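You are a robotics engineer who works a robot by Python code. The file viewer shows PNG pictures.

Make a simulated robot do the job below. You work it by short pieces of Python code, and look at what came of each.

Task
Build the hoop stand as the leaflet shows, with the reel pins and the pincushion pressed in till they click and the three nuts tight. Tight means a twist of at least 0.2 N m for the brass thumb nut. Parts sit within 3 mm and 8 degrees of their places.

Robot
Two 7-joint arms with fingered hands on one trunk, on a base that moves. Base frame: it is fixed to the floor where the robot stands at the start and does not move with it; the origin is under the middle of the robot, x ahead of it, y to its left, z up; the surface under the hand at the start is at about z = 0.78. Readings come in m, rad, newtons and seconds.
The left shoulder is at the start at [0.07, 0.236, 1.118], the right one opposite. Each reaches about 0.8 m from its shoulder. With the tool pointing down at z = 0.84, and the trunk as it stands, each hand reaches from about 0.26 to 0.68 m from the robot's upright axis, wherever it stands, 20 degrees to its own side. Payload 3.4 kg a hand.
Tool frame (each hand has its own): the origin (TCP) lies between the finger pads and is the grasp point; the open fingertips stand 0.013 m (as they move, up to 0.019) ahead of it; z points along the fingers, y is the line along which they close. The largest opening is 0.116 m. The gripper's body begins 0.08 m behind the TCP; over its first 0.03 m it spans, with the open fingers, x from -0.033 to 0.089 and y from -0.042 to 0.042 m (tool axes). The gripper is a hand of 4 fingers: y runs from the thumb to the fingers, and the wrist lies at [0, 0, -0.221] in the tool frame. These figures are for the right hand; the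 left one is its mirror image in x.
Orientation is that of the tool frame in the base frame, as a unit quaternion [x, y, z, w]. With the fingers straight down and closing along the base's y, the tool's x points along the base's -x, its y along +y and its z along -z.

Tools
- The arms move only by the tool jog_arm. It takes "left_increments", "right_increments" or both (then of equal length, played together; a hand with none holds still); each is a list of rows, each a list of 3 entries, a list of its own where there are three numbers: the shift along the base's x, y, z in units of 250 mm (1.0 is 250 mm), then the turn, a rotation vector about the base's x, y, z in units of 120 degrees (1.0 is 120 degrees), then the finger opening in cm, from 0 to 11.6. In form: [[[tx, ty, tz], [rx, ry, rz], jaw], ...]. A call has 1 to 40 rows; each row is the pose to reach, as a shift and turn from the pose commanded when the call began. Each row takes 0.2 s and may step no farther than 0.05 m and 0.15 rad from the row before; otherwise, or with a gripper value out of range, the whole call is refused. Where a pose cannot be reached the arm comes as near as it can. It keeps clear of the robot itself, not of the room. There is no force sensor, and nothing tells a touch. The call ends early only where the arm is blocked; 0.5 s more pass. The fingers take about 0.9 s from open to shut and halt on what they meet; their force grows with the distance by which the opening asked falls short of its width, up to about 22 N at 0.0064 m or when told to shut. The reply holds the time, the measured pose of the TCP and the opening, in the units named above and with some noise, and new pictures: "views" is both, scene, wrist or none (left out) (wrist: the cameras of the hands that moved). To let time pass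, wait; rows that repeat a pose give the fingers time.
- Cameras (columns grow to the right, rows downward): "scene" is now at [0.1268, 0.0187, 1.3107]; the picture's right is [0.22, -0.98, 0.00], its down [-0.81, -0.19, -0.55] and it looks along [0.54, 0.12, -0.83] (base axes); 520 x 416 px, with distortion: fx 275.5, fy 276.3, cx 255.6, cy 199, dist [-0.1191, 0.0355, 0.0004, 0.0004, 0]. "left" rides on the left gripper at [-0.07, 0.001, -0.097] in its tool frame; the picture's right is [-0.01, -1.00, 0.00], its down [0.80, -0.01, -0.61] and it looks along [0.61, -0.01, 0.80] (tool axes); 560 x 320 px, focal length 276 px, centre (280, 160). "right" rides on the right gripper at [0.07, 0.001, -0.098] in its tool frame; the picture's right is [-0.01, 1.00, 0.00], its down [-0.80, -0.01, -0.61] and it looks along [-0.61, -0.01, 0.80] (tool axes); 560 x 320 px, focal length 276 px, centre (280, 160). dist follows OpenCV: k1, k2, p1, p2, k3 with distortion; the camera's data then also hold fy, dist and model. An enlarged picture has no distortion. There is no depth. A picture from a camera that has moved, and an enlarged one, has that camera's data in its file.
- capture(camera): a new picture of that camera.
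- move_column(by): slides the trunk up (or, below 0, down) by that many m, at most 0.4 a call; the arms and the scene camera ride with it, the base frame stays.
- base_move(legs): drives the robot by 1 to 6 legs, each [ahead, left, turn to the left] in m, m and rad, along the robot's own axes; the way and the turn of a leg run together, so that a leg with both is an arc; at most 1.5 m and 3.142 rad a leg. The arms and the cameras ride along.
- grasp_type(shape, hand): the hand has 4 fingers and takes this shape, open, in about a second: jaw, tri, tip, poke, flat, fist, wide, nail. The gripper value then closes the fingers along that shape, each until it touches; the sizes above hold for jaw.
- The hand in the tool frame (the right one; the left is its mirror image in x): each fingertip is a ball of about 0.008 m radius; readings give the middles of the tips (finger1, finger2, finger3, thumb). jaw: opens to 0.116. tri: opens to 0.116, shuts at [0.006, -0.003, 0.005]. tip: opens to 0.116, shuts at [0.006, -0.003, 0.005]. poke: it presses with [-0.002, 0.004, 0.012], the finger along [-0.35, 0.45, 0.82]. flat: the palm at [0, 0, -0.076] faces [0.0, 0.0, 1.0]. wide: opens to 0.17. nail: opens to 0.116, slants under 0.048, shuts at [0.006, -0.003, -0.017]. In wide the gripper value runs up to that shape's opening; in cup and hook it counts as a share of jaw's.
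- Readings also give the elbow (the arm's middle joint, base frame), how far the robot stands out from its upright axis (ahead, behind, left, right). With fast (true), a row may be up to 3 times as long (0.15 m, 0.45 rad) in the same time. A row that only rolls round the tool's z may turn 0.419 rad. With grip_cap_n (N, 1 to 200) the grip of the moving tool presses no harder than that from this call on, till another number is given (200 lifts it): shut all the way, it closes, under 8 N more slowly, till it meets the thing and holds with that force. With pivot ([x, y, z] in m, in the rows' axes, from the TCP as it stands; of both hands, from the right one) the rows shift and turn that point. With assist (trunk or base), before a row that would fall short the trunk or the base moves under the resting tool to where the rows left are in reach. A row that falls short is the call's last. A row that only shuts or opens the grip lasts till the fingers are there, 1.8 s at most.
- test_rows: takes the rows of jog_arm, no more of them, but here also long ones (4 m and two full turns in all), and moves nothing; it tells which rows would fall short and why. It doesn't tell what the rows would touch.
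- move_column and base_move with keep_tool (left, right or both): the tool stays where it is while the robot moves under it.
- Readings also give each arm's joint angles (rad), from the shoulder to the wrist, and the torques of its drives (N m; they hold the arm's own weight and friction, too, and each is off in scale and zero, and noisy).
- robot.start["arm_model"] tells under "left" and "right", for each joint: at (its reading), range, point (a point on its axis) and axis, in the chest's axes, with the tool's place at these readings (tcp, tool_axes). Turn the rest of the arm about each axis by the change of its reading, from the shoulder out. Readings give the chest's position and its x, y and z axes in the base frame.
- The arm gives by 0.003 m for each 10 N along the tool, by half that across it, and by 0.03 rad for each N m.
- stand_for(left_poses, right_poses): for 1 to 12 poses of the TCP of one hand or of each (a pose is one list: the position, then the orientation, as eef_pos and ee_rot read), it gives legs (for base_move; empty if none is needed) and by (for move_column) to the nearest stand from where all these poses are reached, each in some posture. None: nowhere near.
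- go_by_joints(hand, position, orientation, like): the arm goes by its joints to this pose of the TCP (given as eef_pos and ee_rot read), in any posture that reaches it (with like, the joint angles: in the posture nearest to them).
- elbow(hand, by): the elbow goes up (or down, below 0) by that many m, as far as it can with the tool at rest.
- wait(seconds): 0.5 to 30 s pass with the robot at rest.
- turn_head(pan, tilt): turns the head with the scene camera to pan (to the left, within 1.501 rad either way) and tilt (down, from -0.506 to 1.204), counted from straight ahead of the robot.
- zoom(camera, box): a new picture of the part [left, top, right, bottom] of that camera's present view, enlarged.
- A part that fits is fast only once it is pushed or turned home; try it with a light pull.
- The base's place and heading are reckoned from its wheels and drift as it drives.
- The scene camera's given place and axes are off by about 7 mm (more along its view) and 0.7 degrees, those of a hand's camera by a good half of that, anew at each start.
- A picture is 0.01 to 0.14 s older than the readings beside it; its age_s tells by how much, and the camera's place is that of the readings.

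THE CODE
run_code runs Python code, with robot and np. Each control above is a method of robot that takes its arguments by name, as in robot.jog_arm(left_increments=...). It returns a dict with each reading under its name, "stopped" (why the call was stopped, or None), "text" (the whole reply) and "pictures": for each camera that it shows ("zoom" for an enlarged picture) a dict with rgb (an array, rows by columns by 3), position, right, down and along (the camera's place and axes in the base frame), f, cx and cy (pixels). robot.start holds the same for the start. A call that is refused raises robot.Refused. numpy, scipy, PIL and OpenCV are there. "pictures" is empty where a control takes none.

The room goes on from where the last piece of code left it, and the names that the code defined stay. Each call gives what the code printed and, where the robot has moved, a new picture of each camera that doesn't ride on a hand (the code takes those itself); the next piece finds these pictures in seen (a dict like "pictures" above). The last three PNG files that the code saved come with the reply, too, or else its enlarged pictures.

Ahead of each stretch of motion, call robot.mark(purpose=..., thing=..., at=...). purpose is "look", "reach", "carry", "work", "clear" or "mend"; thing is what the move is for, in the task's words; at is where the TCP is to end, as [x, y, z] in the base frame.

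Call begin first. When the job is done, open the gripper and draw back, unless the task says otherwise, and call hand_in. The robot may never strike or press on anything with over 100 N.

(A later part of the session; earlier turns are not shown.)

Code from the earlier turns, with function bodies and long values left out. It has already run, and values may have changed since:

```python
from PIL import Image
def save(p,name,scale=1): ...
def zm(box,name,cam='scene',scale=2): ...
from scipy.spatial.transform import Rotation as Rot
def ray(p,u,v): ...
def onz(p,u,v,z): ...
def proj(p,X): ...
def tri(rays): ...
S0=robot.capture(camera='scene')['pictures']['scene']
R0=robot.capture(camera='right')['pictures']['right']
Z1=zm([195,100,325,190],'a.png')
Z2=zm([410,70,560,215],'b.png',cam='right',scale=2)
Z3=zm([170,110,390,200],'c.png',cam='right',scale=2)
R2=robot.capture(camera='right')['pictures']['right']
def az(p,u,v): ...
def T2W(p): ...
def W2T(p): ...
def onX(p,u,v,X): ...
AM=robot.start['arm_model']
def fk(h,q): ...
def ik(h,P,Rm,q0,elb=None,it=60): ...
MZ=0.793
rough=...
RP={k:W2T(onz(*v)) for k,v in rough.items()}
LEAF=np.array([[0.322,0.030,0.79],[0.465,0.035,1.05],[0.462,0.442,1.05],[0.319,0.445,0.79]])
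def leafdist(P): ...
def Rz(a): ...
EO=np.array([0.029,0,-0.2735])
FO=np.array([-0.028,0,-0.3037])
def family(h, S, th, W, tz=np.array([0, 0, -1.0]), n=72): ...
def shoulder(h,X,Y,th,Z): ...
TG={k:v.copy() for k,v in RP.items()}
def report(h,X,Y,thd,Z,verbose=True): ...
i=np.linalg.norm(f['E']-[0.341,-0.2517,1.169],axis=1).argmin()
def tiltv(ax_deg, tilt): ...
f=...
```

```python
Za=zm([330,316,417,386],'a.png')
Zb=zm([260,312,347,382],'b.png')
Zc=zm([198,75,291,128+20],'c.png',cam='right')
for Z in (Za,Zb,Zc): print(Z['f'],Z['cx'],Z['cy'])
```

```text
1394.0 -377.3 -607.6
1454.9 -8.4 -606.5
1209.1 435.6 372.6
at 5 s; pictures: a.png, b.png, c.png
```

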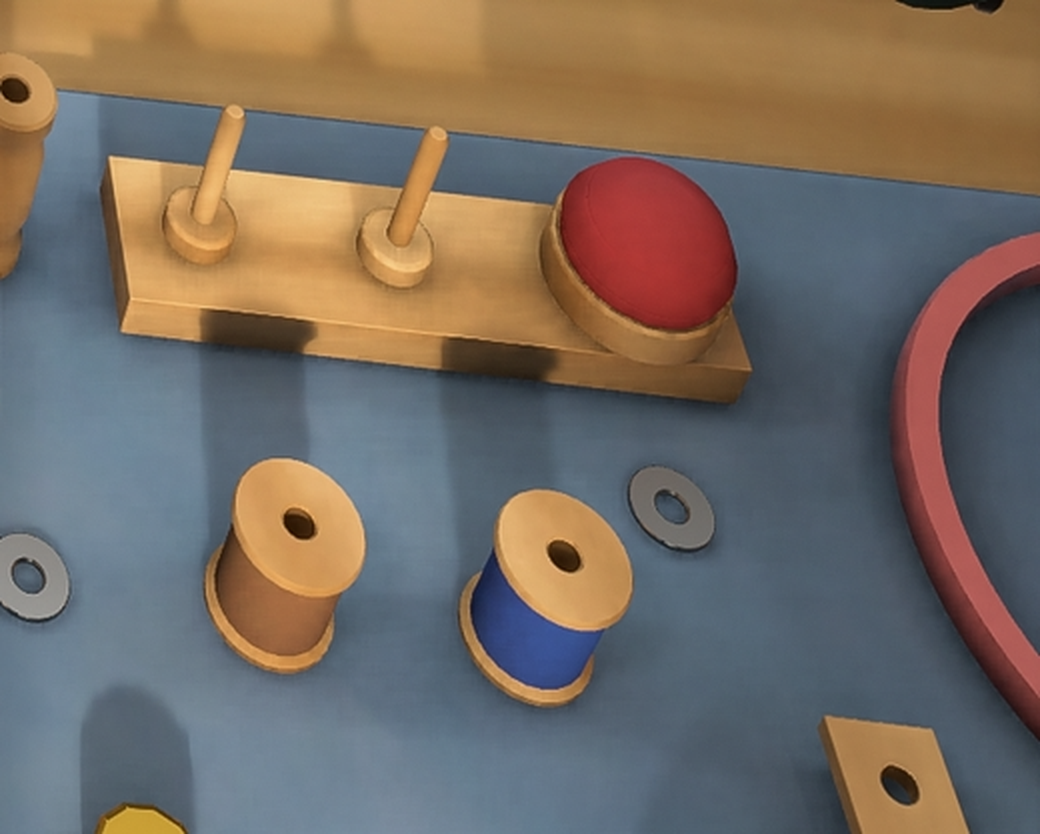

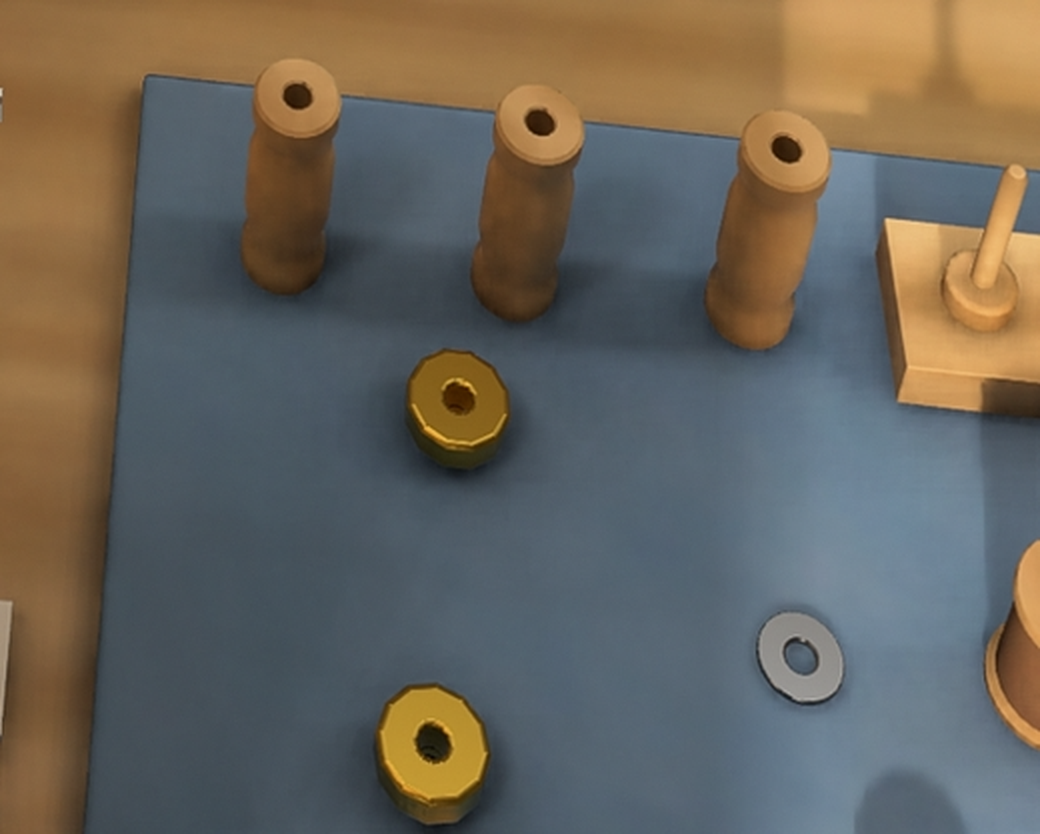

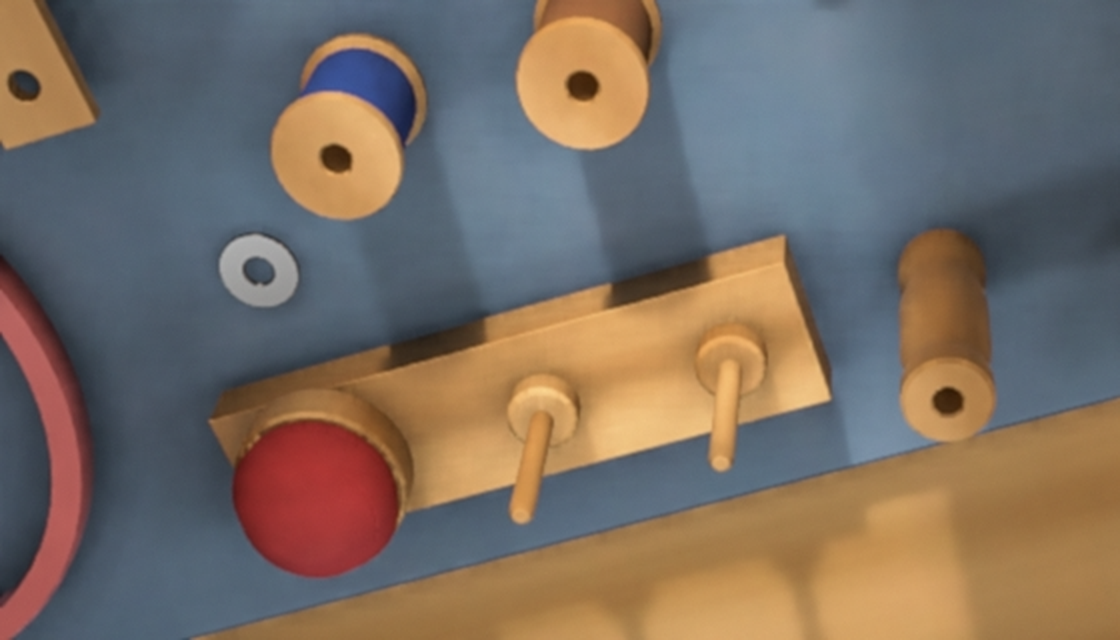

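```python
last={'r':None}
cmd={};jaw={'left':11.6,'right':11.6}
def meas(h,r=None):
    r=r or last['r']; return np.array(r[h+'_eef_pos']),Rot.from_quat(r[h+'_ee_rot'])
def sync(r,hands=('left','right')):
    last['r']=r
    for h in hands: cmd[h]=meas(h,r)
def down(psi_deg,lean=None):
    # tool pointing down, tool x at azimuth psi (world frame)
    R=Rot.from_euler('z',psi_deg,degrees=True)*Rot.from_euler('x',180,degrees=True)
    return R if lean is None else Rot.from_rotvec(lean)*R
def plan(h,wps,win=2.5,w=0.125):
    # wps: list of dict(p,R,j,v[,turn]); returns absolute rows
    p0,R0=cmd[h];j0=jaw[h];T=[0];P=[np.r_[p0,0,0,0,j0]];Rp=R0;rv=np.zeros(3)
    for wp in wps:
        p=np.array(wp.get('p',P[-1][:3]),float) if wp.get('p') is not None else P[-1][:3]
        R=wp.get('R',Rp);j=wp.get('j',P[-1][6])
        n=(R*R0.inv()).as_rotvec()
        if np.linalg.norm(n)>1e-6:
            alt=n*(1-2*np.pi/np.linalg.norm(n))
            if np.linalg.norm(alt-rv)<np.linalg.norm(n-rv): n=alt
        dt=max(np.linalg.norm(p-P[-1][:3])/wp.get('v',0.04),np.linalg.norm(n-rv)/w,abs(j-P[-1][6])/2.5,wp.get('t',0),1e-3)
        T.append(T[-1]+dt);P.append(np.r_[p,n,j]);Rp=R;rv=n
    P=np.array(P);N=int(np.ceil(T[-1]+win-1e-6));sc=(T[-1]+win)/N
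    rows=[]
    for k in range(1,N+1):
        ts=k*sc-np.linspace(0,win,21)
        rows.append([np.interp(ts,T,P[:,i]).mean() for i in range(7)])
    return [(np.array(x[:3]),Rot.from_rotvec(x[3:6])*R0,float(x[6])) for x in rows]
def enc(h,rows):
    p0,R0=cmd[h]
    return [[[float(x) for x in (p-p0)/0.25],[float(x) for x in (R*R0.inv()).as_rotvec()/np.radians(120)],round(float(np.clip(j,0,17)),3)] for p,R,j in rows]
def brief(r,h='left'):
    p,R=meas(h,r);c=cmd[h]
    print(f"t={r['time_s']} stop={r['stopped']} {h} p={p} err_mm={(p-c[0])*1000} rot_err_deg={np.degrees((R*c[1].inv()).as_rotvec()).round(2)} w={r[h+'_gripper_width']}\n   q={r[h+'_joint angles']} tq={r[h+'_joint torques']} elbowT={W2T(r[h+'_elbow'])} chest={r['chest position']}")
def play(rows,quiet=False,**kw):
    # rows: dict hand-> absolute rows
    N=max(len(v) for v in rows.values())
    rows={h:v+[v[-1]]*(N-len(v)) for h,v in rows.items()}
    for i in range(0,N,40):
        a={h+'_increments':enc(h,v[i:i+40]) for h,v in rows.items()}
        r=robot.jog_arm(**a,**kw);last['r']=r
        for h,v in rows.items():
            e=v[i:i+40][-1];cmd[h]=(e[0].copy(),e[1]);jaw[h]=e[2]
        if r['stopped']:
            print('STOPPED',r['text']);break
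    if not quiet:
        for h in rows: brief(r,h)
    return r
def test(rows):
    return robot.test_rows(**{h+'_increments':enc(h,v[:40] if len(v)<=40 else v[1::2][:39]+[v[-1]]) for h,v in rows.items()})['text']
robot.mark(purpose='reach',thing='pincushion',at=[0.43,0.0,1.06])
r=robot.move_column(by=0.045);sync(r)
PSI=16.8
rl=plan('left',[dict(p=[0.42,0.20,1.19],R=down(180-78),v=0.035),dict(p=[0.43,0.0,1.06],R=down(PSI+8.2),v=0.035,j=7.0)])
rr=plan('right',[dict(p=[0.42,-0.25,1.22],v=0.03),dict(p=[0.38,-0.44,1.10],R=down(180-30),v=0.03)])
N=max(len(rl),len(rr));print(len(rl),len(rr))
rows={'left':rl+[rl[-1]]*(N-len(rl)),'right':rr+[rr[-1]]*(N-len(rr))}
print(test(rows))
```

```text
25 20
every row is in reach
left fingertips at the last pose, as now bent (base frame): [[0.44, -0.07, 1.057], [0.475, -0.054, 1.057], [0.419, 0.065, 1.057], [0.384, 0.049, 1.057]]
right fingertips at the last pose, as now bent (base frame): [[0.395, -0.375, 1.096], [0.428, -0.394, 1.096], [0.362, -0.508, 1.096], [0.329, -0.489, 1.096]]
at 6 s; pictures: scene
```

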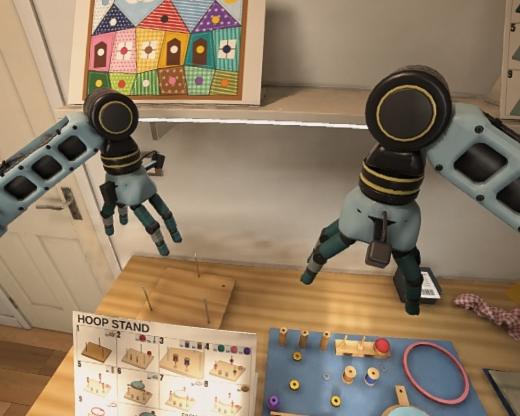

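```python
Zp=zm([130,245,250,340],'p.png')
Zr=robot.zoom(camera='right',box=[430,10,560,110])['pictures']['zoom']
r=play(rows)
L3=robot.capture(camera='left')['pictures']['left'];save(L3,'b.png',2)
R3=robot.capture(camera='right')['pictures']['right'];save(R3,'c.png',1.5)
print(r['stands out'])
```

```text
t=12.6 stop=None left p=[ 0.4303 -0.0043  1.0607] err_mm=[ 0.3 -4.3  0.7] rot_err_deg=[-0.3   0.29  0.18] w=0.0696
   q=[1.337, 0.297, -1.464, 1.66, 1.354, -1.621, 0.215] tq=[11.65, -0.11, 5.92, 1.38, 0.04, -0.03, 0.0] elbowT=[0.405  0.1806 1.2732] chest=[0.0029, -0.0029, 1.3327]
t=12.6 stop=None right p=[ 0.3786 -0.4403  1.1011] err_mm=[-1.4 -0.3  1.1] rot_err_deg=[ 0.16 -0.28  0.23] w=0.1159
   q=[1.541, 1.648, -1.567, 1.977, 1.564, -1.539, -0.719] tq=[4.26, 0.17, 7.51, 0.04, 0.1, -0.18, -0.05] elbowT=[-0.0705 -0.5108  1.3335] chest=[0.0029, -0.0029, 1.3327]
[0.485, 0.263, 0.345, 0.571]
at 13 s; pictures: scene, p.png, b.png, c.png
```

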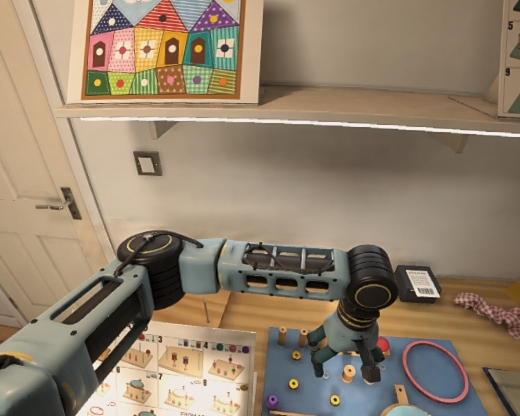

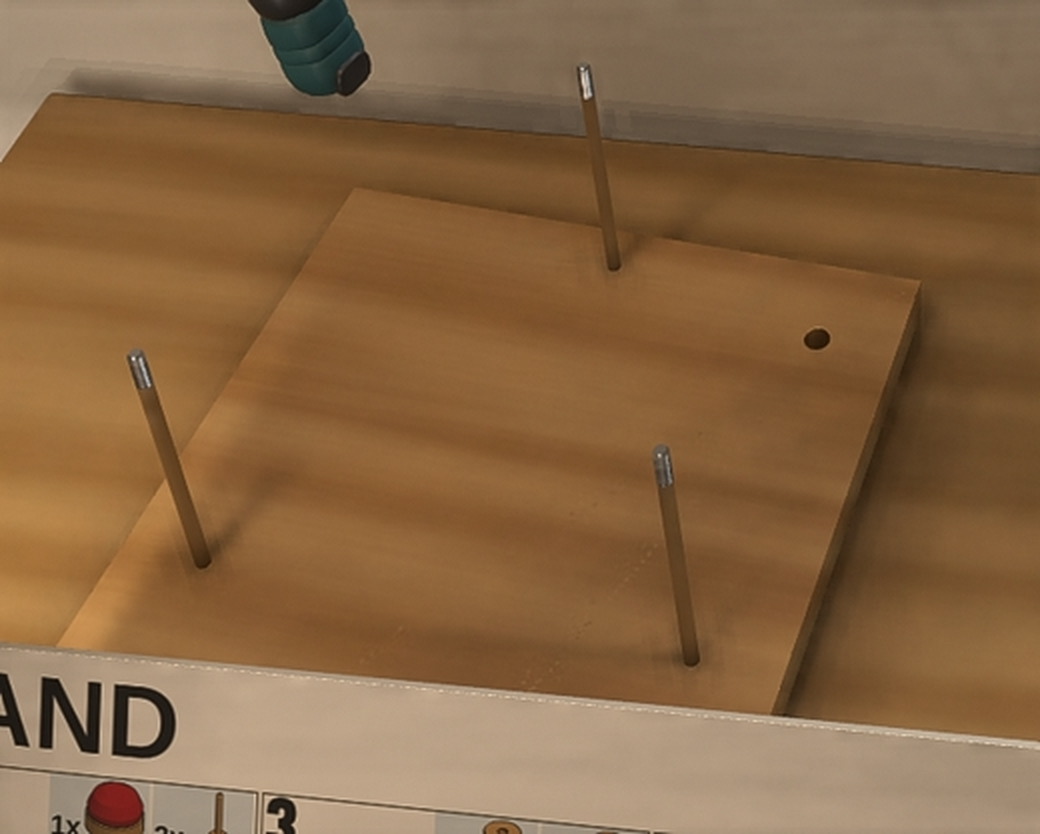

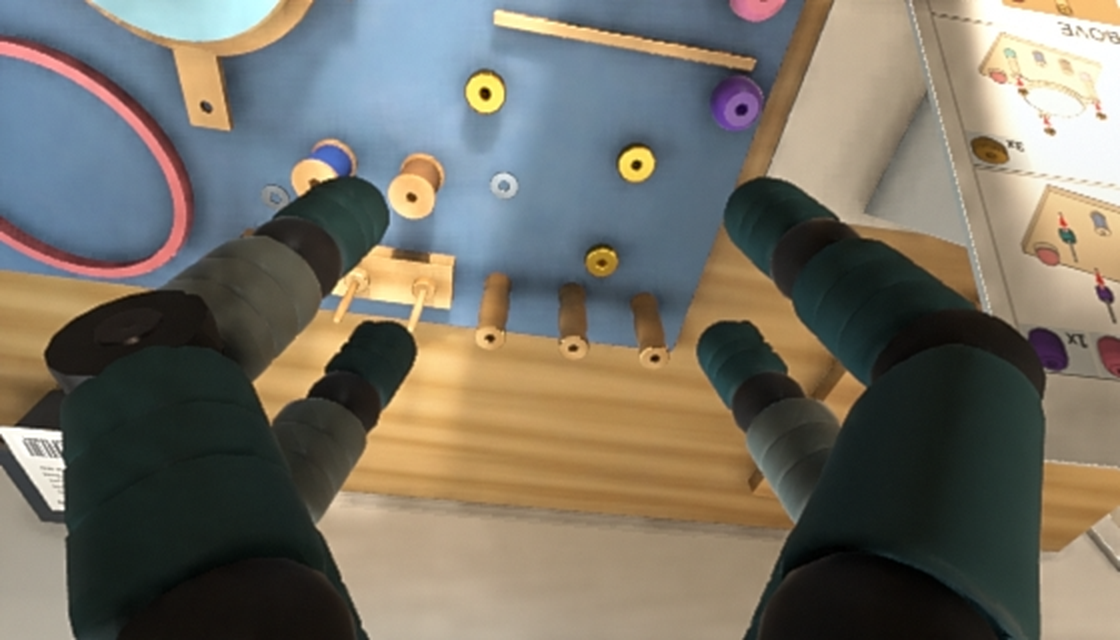

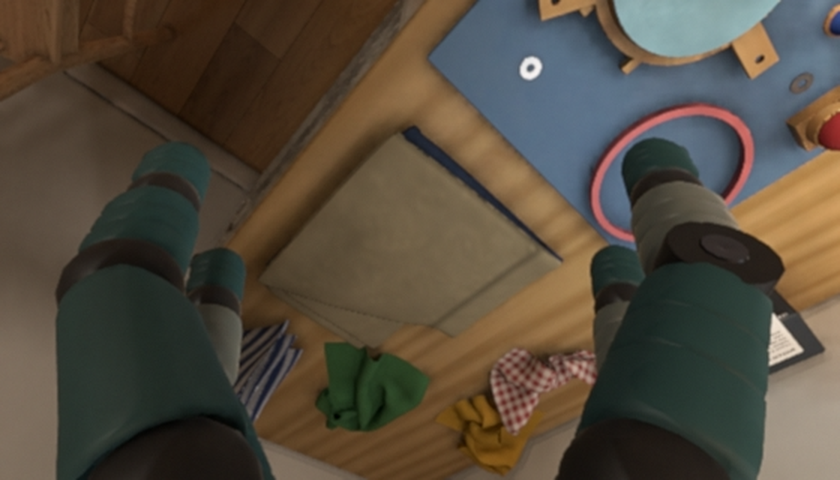

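```python
Zb1=robot.zoom(camera='left',box=[300,0,440,90])['pictures']['zoom']
robot.mark(purpose='reach',thing='pincushion',at=[0.633,-0.11,1.06])
r=robot.base_move(legs=[[0.208,-0.031,-0.146]]);print(r['text'])
r=robot.turn_head(pan=0.50,tilt=1.0);sync(r)
print(W2T(list(r['robot x, y, heading'][:2])+[0]))
S4=r['pictures']['scene'];save(S4,'a.png',2)
L4=robot.capture(camera='left')['pictures']['left'];save(L4,'b.png',2)
```

```text
time_s: 14.5
left_eef_pos: [0.6264, -0.108, 1.0623]
left_ee_rot: [0.989, 0.148, -0.001, 0.001]
left_gripper_width: 0.0696
left_shape: jaw
left_fingertips: [[-0.0187, 0.0416, 0.0053], [0.0181, 0.0423, 0.0044], [0.0194, -0.0427, 0.004], [-0.0192, -0.0427, 0.0046]]
left_joint angles: [1.339, 0.298, -1.464, 1.665, 1.356, -1.625, 0.216]
left_joint torques: [11.56, -0.69, 5.64, 1.26, 0.05, 0.09, 0.0]
left_elbow: [0.5737, 0.1954, 1.2736]
right_eef_pos: [0.5129, -0.5339, 1.1019]
right_ee_rot: [0.324, 0.946, 0.003, 0.002]
right_gripper_width: 0.1159
right_shape: jaw
right_fingertips: [[0.0192, 0.0659, 0.0049], [-0.0183, 0.0664, 0.0052], [-0.0193, -0.0662, 0.0053], [0.0189, -0.0656, 0.0051]]
right_joint angles: [1.541, 1.651, -1.566, 1.981, 1.564, -1.539, -0.719]
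right_joint torques: [3.85, -0.66, 7.15, -0.08, 0.1, -0.07, -0.08]
right_elbow: [0.2064, -0.5647, 1.3305]
trunk travel left (down, up): [-0.839, 0.101]
robot x, y, heading: [0.2054, -0.0419, -0.139]
stands out: [0.482, 0.263, 0.346, 0.571]
chest position: [0.2038, -0.0484, 1.3328]
chest axes: [[0.9901, -0.1407, -0.0002], [0.1407, 0.9901, 0.0011], [0.0, -0.0011, 1.0]]
head pan, tilt: [0.398, 0.55]
[ 0.1845 -0.0996  0.    ]
at 16 s; pictures: scene, a.png, b.png
```

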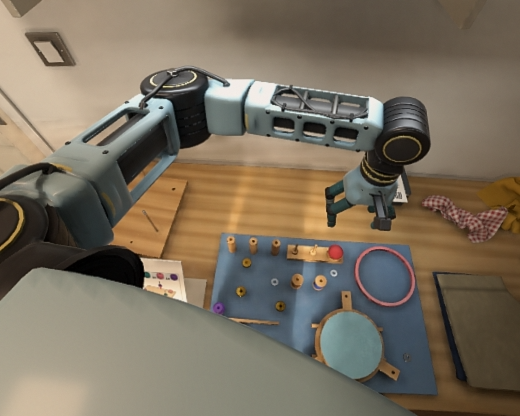

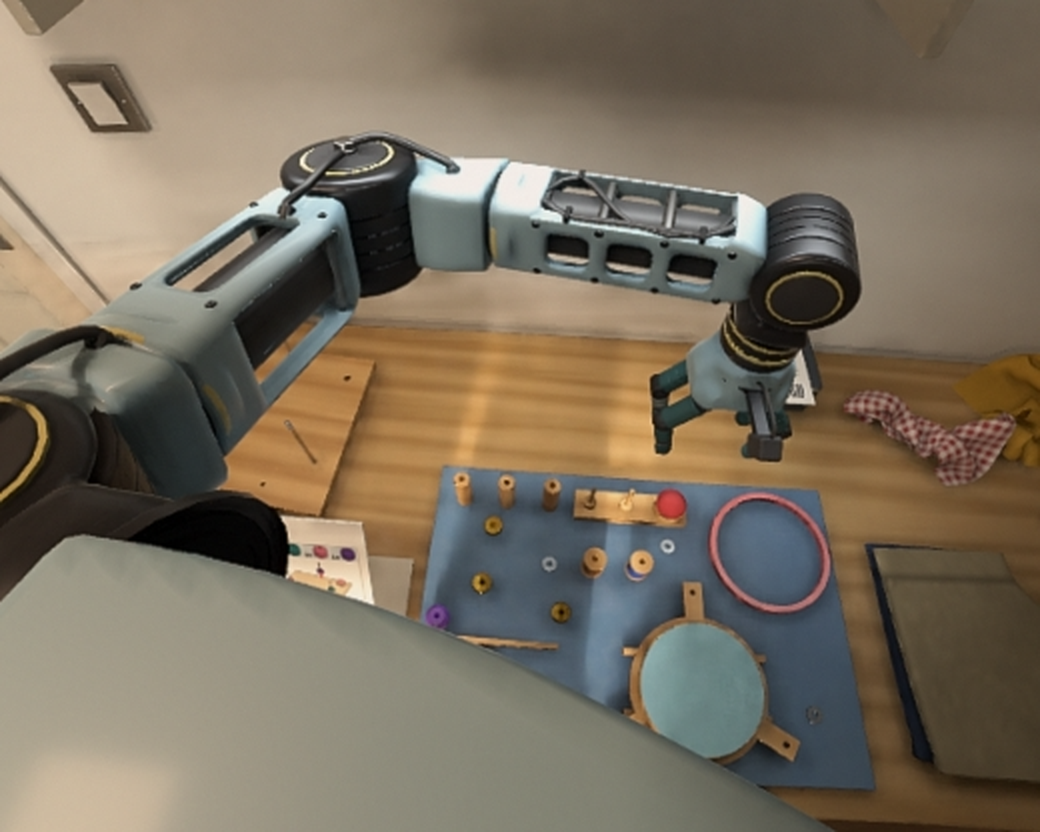

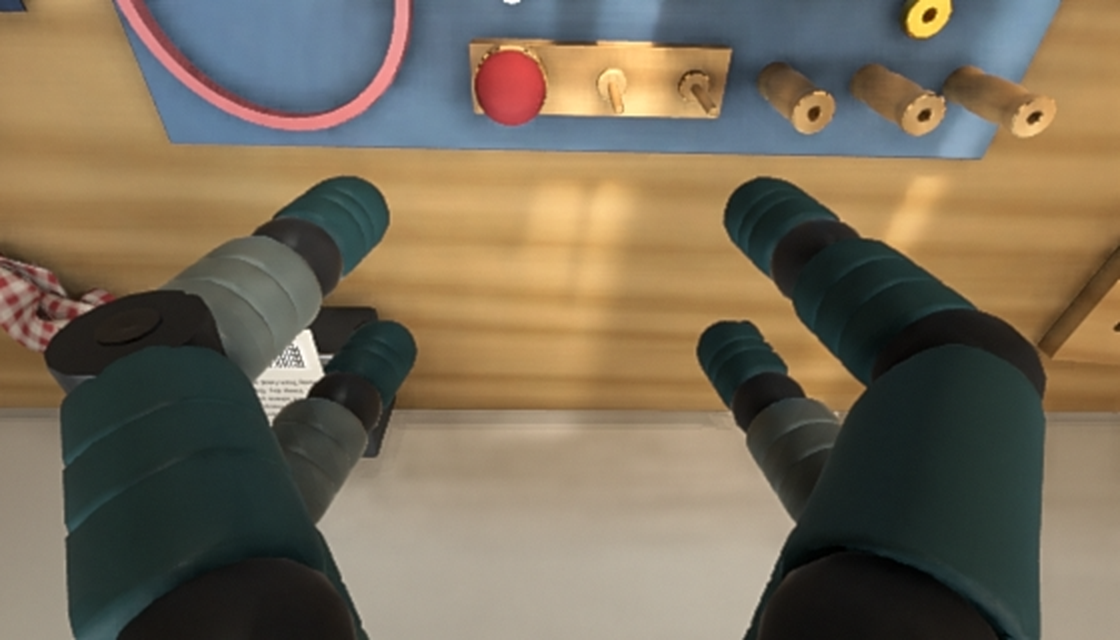

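```python
import time
t0=time.time()
ps=[robot.capture(camera='left') for i in range(6)]
print(time.time()-t0, ps[0].keys())
for k in ('position','along','right'): print(k,np.std([p['pictures']['left'][k] for p in ps],0),np.mean([p['pictures']['left'][k] for p in ps],0))
ps=[robot.capture(camera='scene') for i in range(4)]
for k in ('position','along','right'): print(k,np.std([p['pictures']['scene'][k] for p in ps],0))
A1=zm([225,0,375,86],'a.png',cam='left')
A2=zm([370,0,540,97],'b.png',cam='left')
A3=zm([275,225,362,295],'c.png')
```

```text
2.6394660472869873 dict_keys(['stopped', 'text', 'taken', 'pictures'])
position [0. 0. 0.] [ 0.563  -0.1288  1.1588]
along [0. 0. 0.] [ 0.5741  0.1815 -0.7984]
right [0. 0. 0.] [-0.3036  0.9528 -0.0017]
position [0. 0. 0.]
along [0. 0. 0.]
right [0. 0. 0.]
at 16 s; pictures: a.png, b.png, c.png
```

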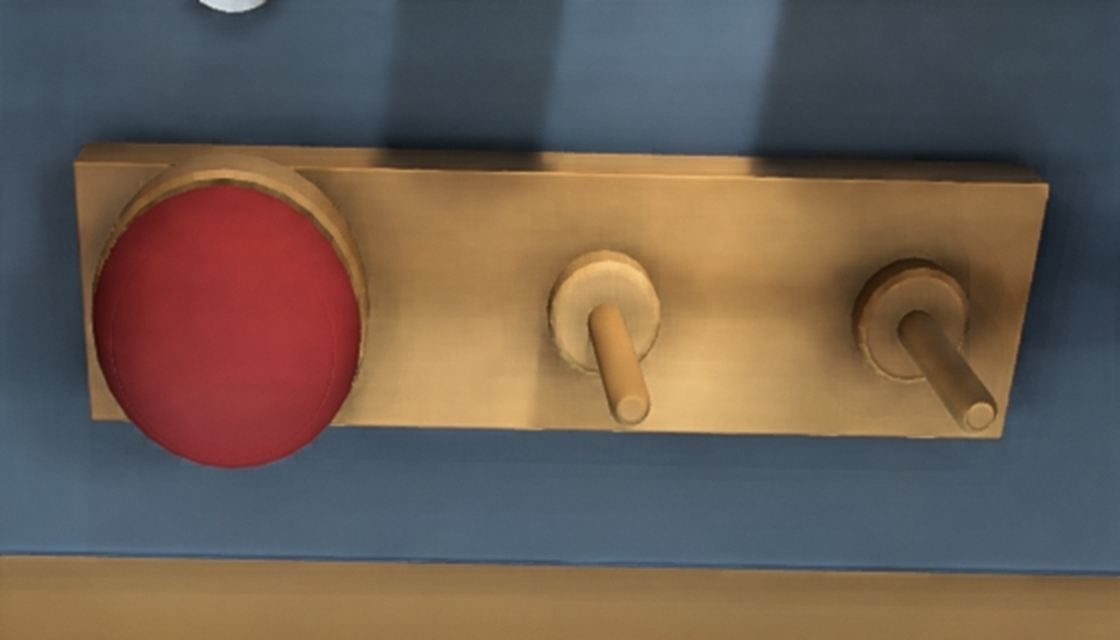

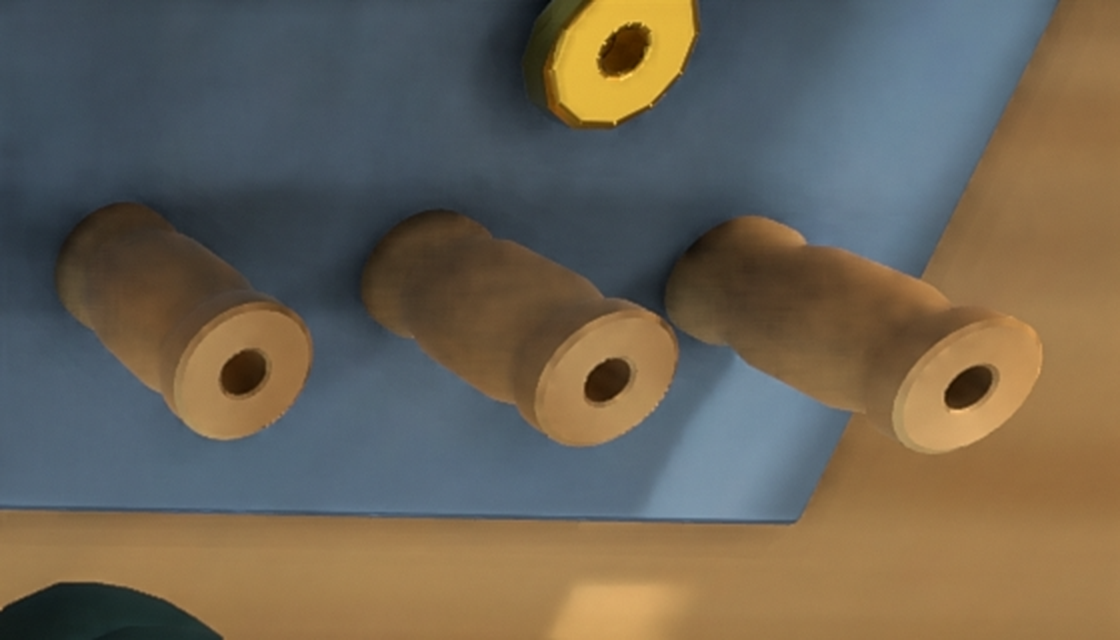

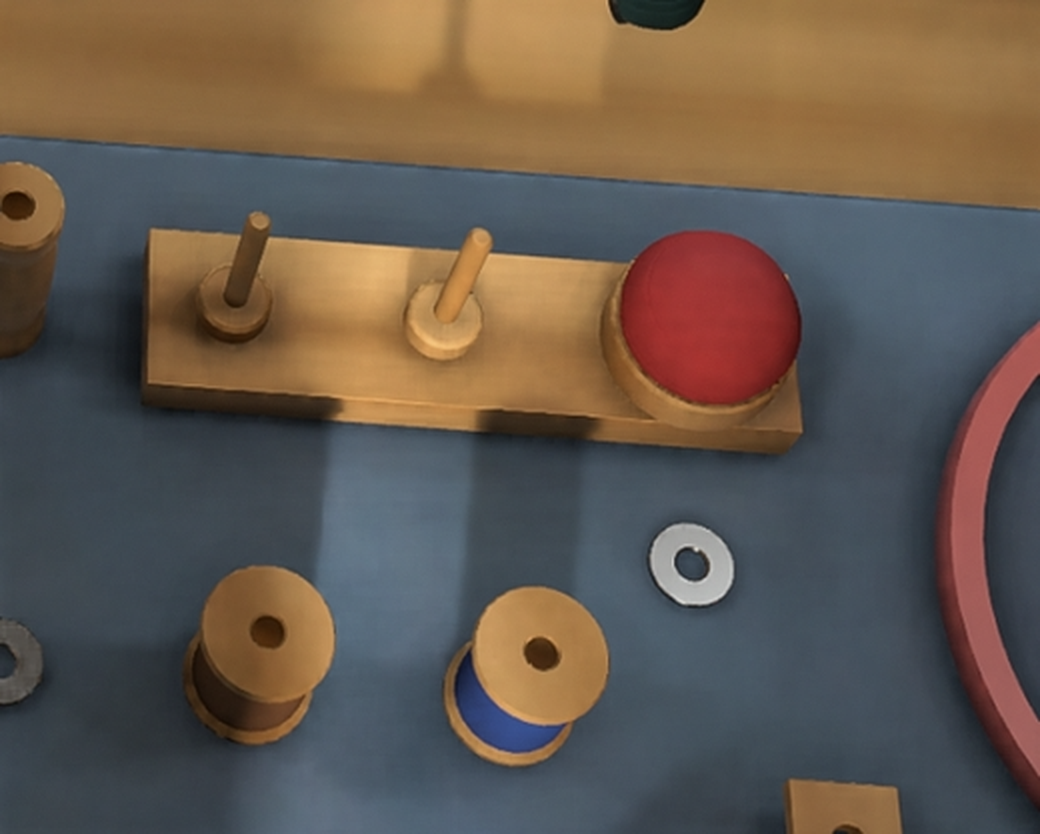

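```python
A4=zm([210,228,297,318],'a.png')
A5=zm([115,175,202,255],'b.png')
A6=zm([300,280,425,395],'c.png')
OBS=[]   # (picture, cam, stand, name, u, v, sigma)
def ob(p,cam,d,stand=1,s=0.6,scale=2):
    for k,(u,v) in d.items(): OBS.append(dict(p={a:b for a,b in p.items() if a!='rgb'},cam=cam,stand=stand,name=k,uv=np.array([(u+0.5)/scale-0.5,(v+0.5)/scale-0.5]),s=s))
ob(A1,'left',dict(pin2top=(630,409),pin1top=(979,415),hNR=(75,161),hNL=(1049,184),hFR=(91,419),hFL=(1001,437)))
ob(A3,'scene',dict(pin2top=(480,238),pin1top=(259,220),hNR=(802,431),hNL=(146,383),hFL=(150,229),sp3=(18,205),brown=(267,632),blue=(542,653),w2=(692,564)))
ob(A2,'left',dict(sp3=(243,373),sp2=(607,380),sp1=(969,387),nut1=(624,49),matFL=(797,522)))
for k in ('pin1top','pin2top','hNR','hNL','hFL','sp3'):
    X,e=tri([ray(o['p'],*o['uv']) for o in OBS if o['name']==k]);print(k,X,W2T(X),np.round(e,4))
```

```text
pin1top [ 0.6206 -0.0302  0.8765] [ 0.5853 -0.2083  0.8765] [0.0022 0.0022]
pin2top [ 0.6326 -0.0761  0.8798] [ 0.5836 -0.2557  0.8798] [0.0015 0.0015]
hNR [ 0.6336 -0.1569  0.8383] [ 0.5612 -0.3333  0.8383] [0.0001 0.0001]
hNL [ 0.5974 -0.017   0.8223] [ 0.567  -0.189   0.8223] [0.0022 0.0022]
hFL [ 0.6334 -0.0067  0.8233] [ 0.6044 -0.1895  0.8233] [0.0026 0.0026]
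sp3 [0.6069 0.0207 0.8722] [ 0.5869 -0.1555  0.8722] [0.0026 0.0026]
at 16 s; pictures: a.png, b.png, c.png
```

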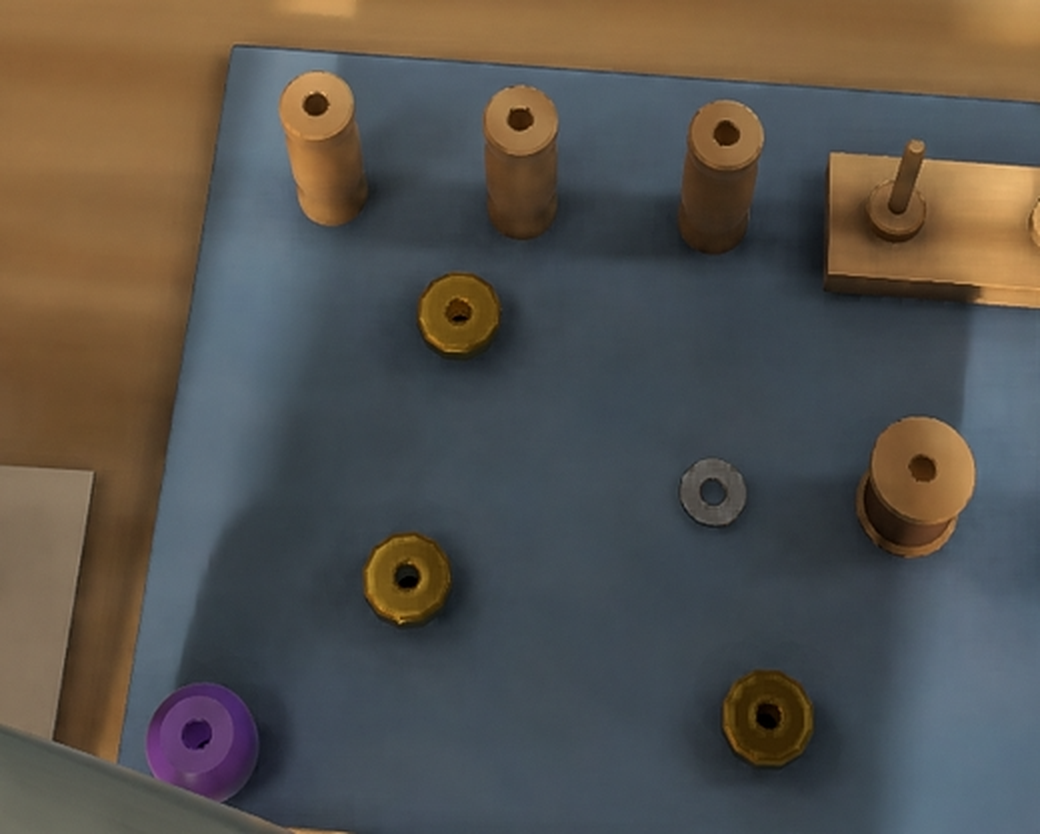

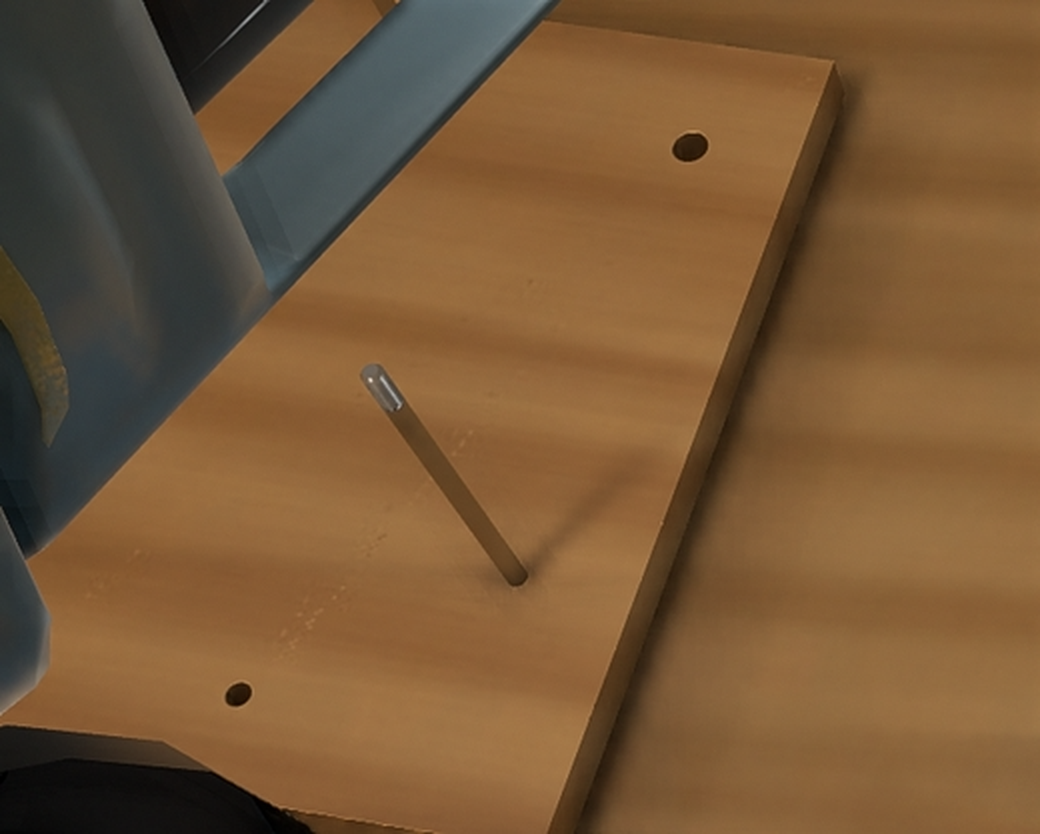

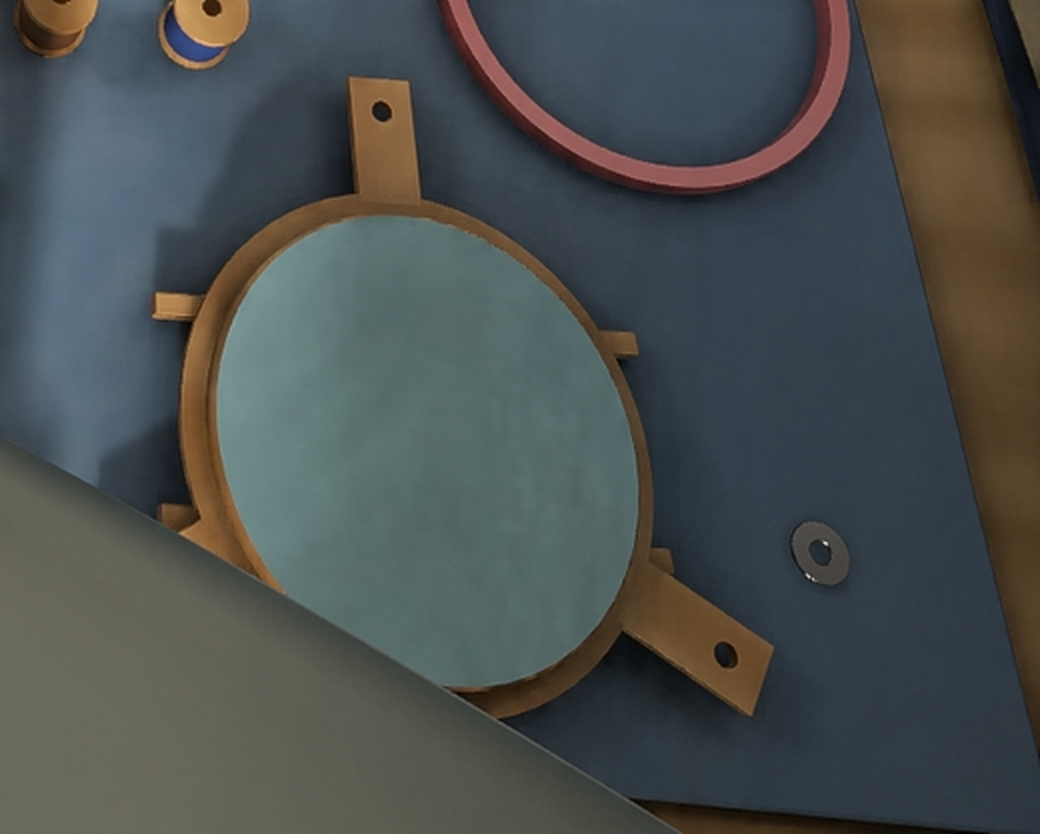

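```python
from scipy.optimize import least_squares
from scipy.sparse import lil_matrix
ob(Za,'scene',dict(pin1top=(234,112),pin2top=(436,133),hFL=(109,156),hNL=(129,299),hNR=(752,369),brown=(299,523),blue=(564,556),w2=(672,507),w1=(29,576),sp3=(14,90),earF=(899,785)),0)
ob(Zb,'scene',dict(sp1=(297,96),sp2=(539,122),sp3=(786,149),pin1top=(1016,172),hFL=(886,219),nut1=(458,397),nut2=(434,742),w1=(801,657),matFL=(146,75)),0)
ob(Zc,'right',dict(earF=(24,85),blue=(336,158),brown=(582,86),w2=(258,270),hNR=(209,421),hNL=(787,258),hFL=(830,399),pin2top=(521,514),pin1top=(721,463),sp3=(948,400)),0)
ob(Z3,'right',dict(blue=(149,238),brown=(338,189),w1=(528,76),w2=(104,293),nut1=(821,154),sp3=(620,424),sp2=(820,378),sp1=(1029,330),pin2top=(296,498),pin1top=(447,465),hNR=(71,400),hNL=(497,291),hFL=(531,387),matFL=(1105,293)),0)
ob(Z2,'right',dict(nut2=(87,12),nut1=(110,231),sp2=(108,426),sp1=(290,385),matFL=(357,351),footF=(1060,526),footR=(925,210)),0,s=1)
ob(Z1,'scene',dict(footF=(612,453),pch=(814,556),cFR=(936,530),tipF=(625,187),tipR=(653,519),tipL=(131,337)),0,s=1)
ob(Zp,'scene',dict(footF=(613,266),footR=(691,661),footL=(203,563),pch=(817,339),cFR=(921,281),tipF=(584,65),tipR=(661,446),tipL=(136,350)),0,s=1)
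ob(A4,'scene',dict(sp1=(316,103),sp2=(520,118),sp3=(726,133),pin1top=(915,146),hFL=(830,153),nut1=(458,311),nut2=(407,576),nut3=(768,716),w1=(713,491),brown=(922,468),purple=(197,735),matFL=(233,45)))
ob(A5,'scene',dict(pch=(690,147),cFR=(834,60),footR=(517,577),hR=(238,694),tipR=(370,367)))
ob(A6,'scene',dict(earF=(381,111),earR=(726,655),w3=(820,552),blue=(211,7)))
ob(L3,'left',dict(nut3=(485,93),nut2=(636,164),nut1=(601,262),w1=(504,185),brown=(411,197),purple=(741,109),sp3=(490,337),sp2=(573,347),sp1=(654,358),earF=(206,107),w2=(275,196)),0,s=0.5)
ob(R2,'right',dict(hR=(998,92),hL=(1079,76),footR=(918,155),earR=(167,19),w3=(161,70),nut3=(512,83),purple=(676,9)),0,s=0.6)
ob(R0,'right',dict(nut3=(494,147),purple=(723,52),w3=(22,128),earR=(13,63)),0,s=0.6)
cor={c:np.zeros(6) for c in ('scene','left','right')};stands={0:np.zeros(3),1:np.zeros(3)};REF=1
LM={};PN={}
def pkey(p): return tuple(np.round(np.r_[p['position'],p['along']],5))
def fix(p,c,st=None,pn=None):
    B=np.stack([p['right'],p['down'],p['along']],1).astype(float)
    U,_,Vt=np.linalg.svd(B);B=U@Vt
    o=np.array(p['position'])+B@c[:3];B=B@Rot.from_rotvec(c[3:]).as_matrix()
    if pn is not None: o=o+pn[:3];B=Rot.from_rotvec(pn[3:]).as_matrix()@B
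    if st is not None: o=Rz(st[2])@o+[st[0],st[1],0];B=Rz(st[2])@B
    q=dict(p);q.update(position=o,right=B[:,0],down=B[:,1],along=B[:,2]);return q
def C(p,cam,stand=None): return fix(p,cor[cam],stands[stand] if stand is not None else None,PN.get(pkey(p)))
EXTRA=[]
def BA(verbose=True,psig=(0.0004,0.001)):
    names=sorted({o['name'] for o in OBS});cnt={n:len({pkey(o['p']) for o in OBS if o['name']==n}) for n in names}
    names=[n for n in names if cnt[n]>1];O=[o for o in OBS if o['name'] in names]
    for n in names:
        if n not in LM: LM[n]=tri([ray(C(o['p'],o['cam'],o['stand']),*o['uv']) for o in O if o['name']==n])[0]
    keys=sorted({pkey(o['p']) for o in O});cams=list(cor);sts=[s for s in stands if s!=REF]
    x0=np.concatenate([cor[c] for c in cams]+[stands[s] for s in sts]+[PN.get(k,np.zeros(6)) for k in keys]+[LM[n] for n in names])
    i1=18;i2=i1+3*len(sts);i3=i2+6*len(keys)
    groups={}
    for o in O: groups.setdefault((pkey(o['p']),o['p']['f'],o['p']['cx'],o['p']['cy']),[]).append(o)
    G=[(g[0]['p'],cams.index(g[0]['cam']),sts.index(g[0]['stand']) if g[0]['stand']!=REF else -1,keys.index(k[0]),np.array([names.index(o['name']) for o in g]),np.array([o['uv'] for o in g]),np.array([o['s'] for o in g]),g) for k,g in groups.items()]
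    sig=np.r_[[.005]*3,[.008]*3,[.003]*3,[.005]*3,[.003]*3,[.005]*3,[.01,.01,.02]*len(sts),([psig[0]]*3+[psig[1]]*3)*len(keys)]
    def res(x):
        X=x[i3:].reshape(-1,3);out=[]
        for p,ci,si,ki,ni,uv,s,g in G:
            q=fix(p,x[6*ci:6*ci+6],x[i1+3*si:i1+3*si+3] if si>=0 else None,x[i2+6*ki:i2+6*ki+6])
            out.append(((proj(q,X[ni])-uv)/s[:,None]).ravel())
        L=dict(zip(names,X))
        ex=[np.atleast_1d(f(L,{c:x[6*i:6*i+6] for i,c in enumerate(cams)})) for f in EXTRA]
        return np.concatenate(out+[x[:i3]/sig]+ex)
    s=least_squares(res,x0,x_scale=1e-3,loss='soft_l1',f_scale=2.0,max_nfev=25);x=s.x
    for i,c in enumerate(cams): cor[c]=x[6*i:6*i+6]
    for i,st in enumerate(sts): stands[st]=x[i1+3*i:i1+3*i+3]
    for i,k in enumerate(keys): PN[k]=x[i2+6*i:i2+6*i+6]
    cov=np.linalg.pinv(s.jac.T@s.jac);sd=np.sqrt(np.diag(cov))
    for i,n in enumerate(names): LM[n]=x[i3+3*i:i3+3*i+3]
    rr=res(x);k=0
    for p,ci,si,ki,ni,uv,s_,g in G:
        for o in g:
            if np.linalg.norm(rr[k:k+2])>3: print('  big',o['cam'],o['name'],rr[k:k+2])
            k+=2
    print('rms',np.sqrt(np.mean(rr[:k]**2)),'pose noise rms mm/mrad',np.sqrt((x[i2:i3].reshape(-1,6)**2).mean(0))*1000)
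    for i,c in enumerate(cams): print(c,cor[c][:3]*1000,np.degrees(cor[c][3:]),'sd',sd[6*i:6*i+3]*1000,np.degrees(sd[6*i+3:6*i+6]))
    print(stands)
    if verbose:
        for i,n in enumerate(names):
            if verbose is True or n in verbose: print(f'{n:8s}',LM[n],'T',W2T(LM[n])[:2],'sd',(sd[i3+3*i:i3+3*i+3]*1000).round(1))
t0=time.time();BA();print(time.time()-t0)
```

```text
rms 0.4288247557999594 pose noise rms mm/mrad [0.0611 0.1281 0.0609 0.4007 0.1925 0.4284]
scene [-4.9081 -1.454  -5.3571] [-0.283  -0.1415 -0.2118] sd [2.4859 2.0921 1.8313] [0.1799 0.1558 0.1279]
left [-1.3249  1.253   0.1654] [-0.511   0.1222  0.3287] sd [2.0914 1.8141 1.8699] [0.2015 0.1688 0.1447]
right [-0.9497 -0.8223 -0.4059] [ 0.0611  0.0844 -0.1525] sd [2.0368 1.847  1.8296] [0.1504 0.1529 0.1444]
{0: array([-0.0022,  0.0002,  0.0004]), 1: array([0., 0., 0.])}
blue     [ 0.5644 -0.1108  0.8264] T [ 0.5083 -0.2692] sd [2.1 2.2 2.9]
brown    [ 0.5472 -0.0529  0.8274] T [ 0.5085 -0.2088] sd [2.1 2.2 2.9]
cFR      [0.7408 0.3771 0.8002] T [0.8182 0.1469] sd [3.5 3.6 3.8]
earF     [ 0.5554 -0.1864  0.8045] T [ 0.4778 -0.339 ] sd [2.2 2.2 3.4]
earR     [ 0.4175 -0.3306  0.8045] T [ 0.3041 -0.4372] sd [2.  2.7 3.8]
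footF    [0.6956 0.5062 0.8   ] T [0.8122 0.2836] sd [3.7 4.3 3.7]
footR    [0.5455 0.3749 0.7983] T [0.6306 0.2013] sd [2.7 3.5 3.5]
hFL      [0.6399 0.0005 0.8034] T [ 0.6128 -0.1844] sd [2.2 2.4 2.8]
hNL      [ 0.6023 -0.0099  0.8013] T [ 0.5737 -0.1836] sd [2.2 2.3 2.8]
hNR      [ 0.6452 -0.1588  0.8038] T [ 0.5718 -0.3385] sd [2.2 2.2 3. ]
hR       [0.4886 0.4369 0.7858] T [0.5941 0.2771] sd [ 4.   9.3 13.3]
matFL    [0.6141 0.196  0.7859] T [0.6445 0.0102] sd [2.5 2.8 2.9]
nut1     [0.5518 0.0908 0.8004] T [ 0.5545 -0.0725] sd [2.2 2.5 2.7]
nut2     [0.4736 0.0753 0.8011] T [ 0.4751 -0.0648] sd [2.2 2.5 3. ]
nut3     [ 0.4739 -0.033   0.8021] T [ 0.4442 -0.1685] sd [2.3 2.3 5.4]
pch      [0.6936 0.4027 0.8016] T [0.7804 0.1851] sd [3.3 3.7 3.8]
pin1top  [ 0.6266 -0.0238  0.8578] T [ 0.593  -0.2039] sd [2.1 2.3 2.6]
pin2top  [ 0.6409 -0.0719  0.8572] T [ 0.5928 -0.2541] sd [2.1 2.2 2.7]
purple   [0.4114 0.1103 0.817 ] T [ 0.4257 -0.0133] sd [2.2 2.6 4.3]
sp1      [0.5776 0.1445 0.8565] T [ 0.5947 -0.0287] sd [2.2 2.6 2.6]
sp2      [0.5945 0.0868 0.8565] T [ 0.5942 -0.0888] sd [2.2 2.4 2.6]
sp3      [0.6113 0.0289 0.8567] T [ 0.5936 -0.149 ] sd [2.1 2.3 2.6]
tipF     [0.693  0.5041 0.9222] T [0.8092 0.2823] sd [4.6 4.4 4.2]
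tipL     [0.5071 0.5705 0.9196] T [0.6504 0.3996] sd [3.6 4.7 4.3]
tipR     [0.5454 0.3743 0.9201] T [0.6303 0.2007] sd [2.5 3.3 2.9]
w1       [0.531  0.0015 0.7886] T [ 0.5088 -0.152 ] sd [2.3 2.3 3.2]
w2       [ 0.6106 -0.1437  0.7885] T [ 0.543  -0.3141] sd [2.2 2.3 3.2]
w3       [ 0.4639 -0.3675  0.7858] T [ 0.3379 -0.4859] sd [2.1 2.9 4. ]
4.515355110168457
at 16 s; pictures: none, as the robot has not moved
```

```python
from scipy.ndimage import map_coordinates, gaussian_filter
from PIL import ImageDraw
def circ(c,r,n=72,ax=None,a0=0,a1=360):
    a=np.radians(np.linspace(a0,a1,n,endpoint=(a1-a0<360)));P=np.stack([np.cos(a),np.sin(a),0*a],1)*r
    if ax is not None: P=Rot.align_vectors([ax],[[0,0,1]])[0].apply(P)
    return np.asarray(c)+P
def overlay(p,curves,name,scale=2,pts=()):
    im=Image.fromarray(p['rgb']).resize((p['rgb'].shape[1]*scale,p['rgb'].shape[0]*scale),Image.LANCZOS);d=ImageDraw.Draw(im)
    cols=['lime','cyan','magenta','yellow','white','red']
    for i,cv in enumerate(curves):
        for u,v in (proj(p,cv)+0.5)*scale-0.5: d.ellipse([u-1,v-1,u+1,v+1],fill=cols[i%6])
    for X in pts:
        u,v=(proj(p,X)+0.5)*scale-0.5; d.line([u-6,v,u+6,v],fill='red');d.line([u,v-6,u,v+6],fill='red')
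    im.save(name);return im
def px(p,u,v,z,scale=2): return onz(p,(u+.5)/scale-.5,(v+.5)/scale-.5,z)
def fitc(P):
    P=np.array(P);A=np.c_[2*P[:,:2],np.ones(len(P))];s=np.linalg.lstsq(A,(P[:,:2]**2).sum(1),rcond=None)[0]
    r=np.sqrt(s[2]+s[0]**2+s[1]**2);return np.r_[s[:2],P[0,2]],r
cA1,cA3,cZa,cZc=C(A1,'left',1),C(A3,'scene',1),C(Za,'scene',0),C(Zc,'right',0)
print(fitc([px(cZa,*q,0.8035) for q in [(541,255),(556,300),(600,346),(660,365),(700,355)]]))
for z in (0.813,0.815,0.817): print(fitc([px(cZa,*q,z) for q in [(552,225),(566,270),(610,317),(670,338),(715,325),(732,300)]]),fitc([px(cA1,*q,z) for q in [(94,300),(130,207),(222,169),(320,210),(365,310)]]))
c=np.array([0.6573,-0.1271,0])
cv=[circ(c+[0,0,0.8035],0.022),circ(c+[0,0,0.8155],0.022)]
overlay(cZa,cv,'a.png');overlay(cA1,cv,'b.png');
```

```text
(array([ 0.657 , -0.1298,  0.8035]), np.float64(0.021218337029697335))
(array([ 0.6595, -0.1305,  0.813 ]), np.float64(0.02159865607471165)) (array([ 0.6579, -0.1298,  0.813 ]), np.float64(0.021704152223812823))
(array([ 0.6581, -0.13  ,  0.815 ]), np.float64(0.02153771981196186)) (array([ 0.6574, -0.1298,  0.815 ]), np.float64(0.021578810307566088))
(array([ 0.6566, -0.1295,  0.817 ]), np.float64(0.021476783549199276)) (array([ 0.6569, -0.1298,  0.817 ]), np.float64(0.021453468391339478))
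at 16 s; pictures: a.png, b.png
```

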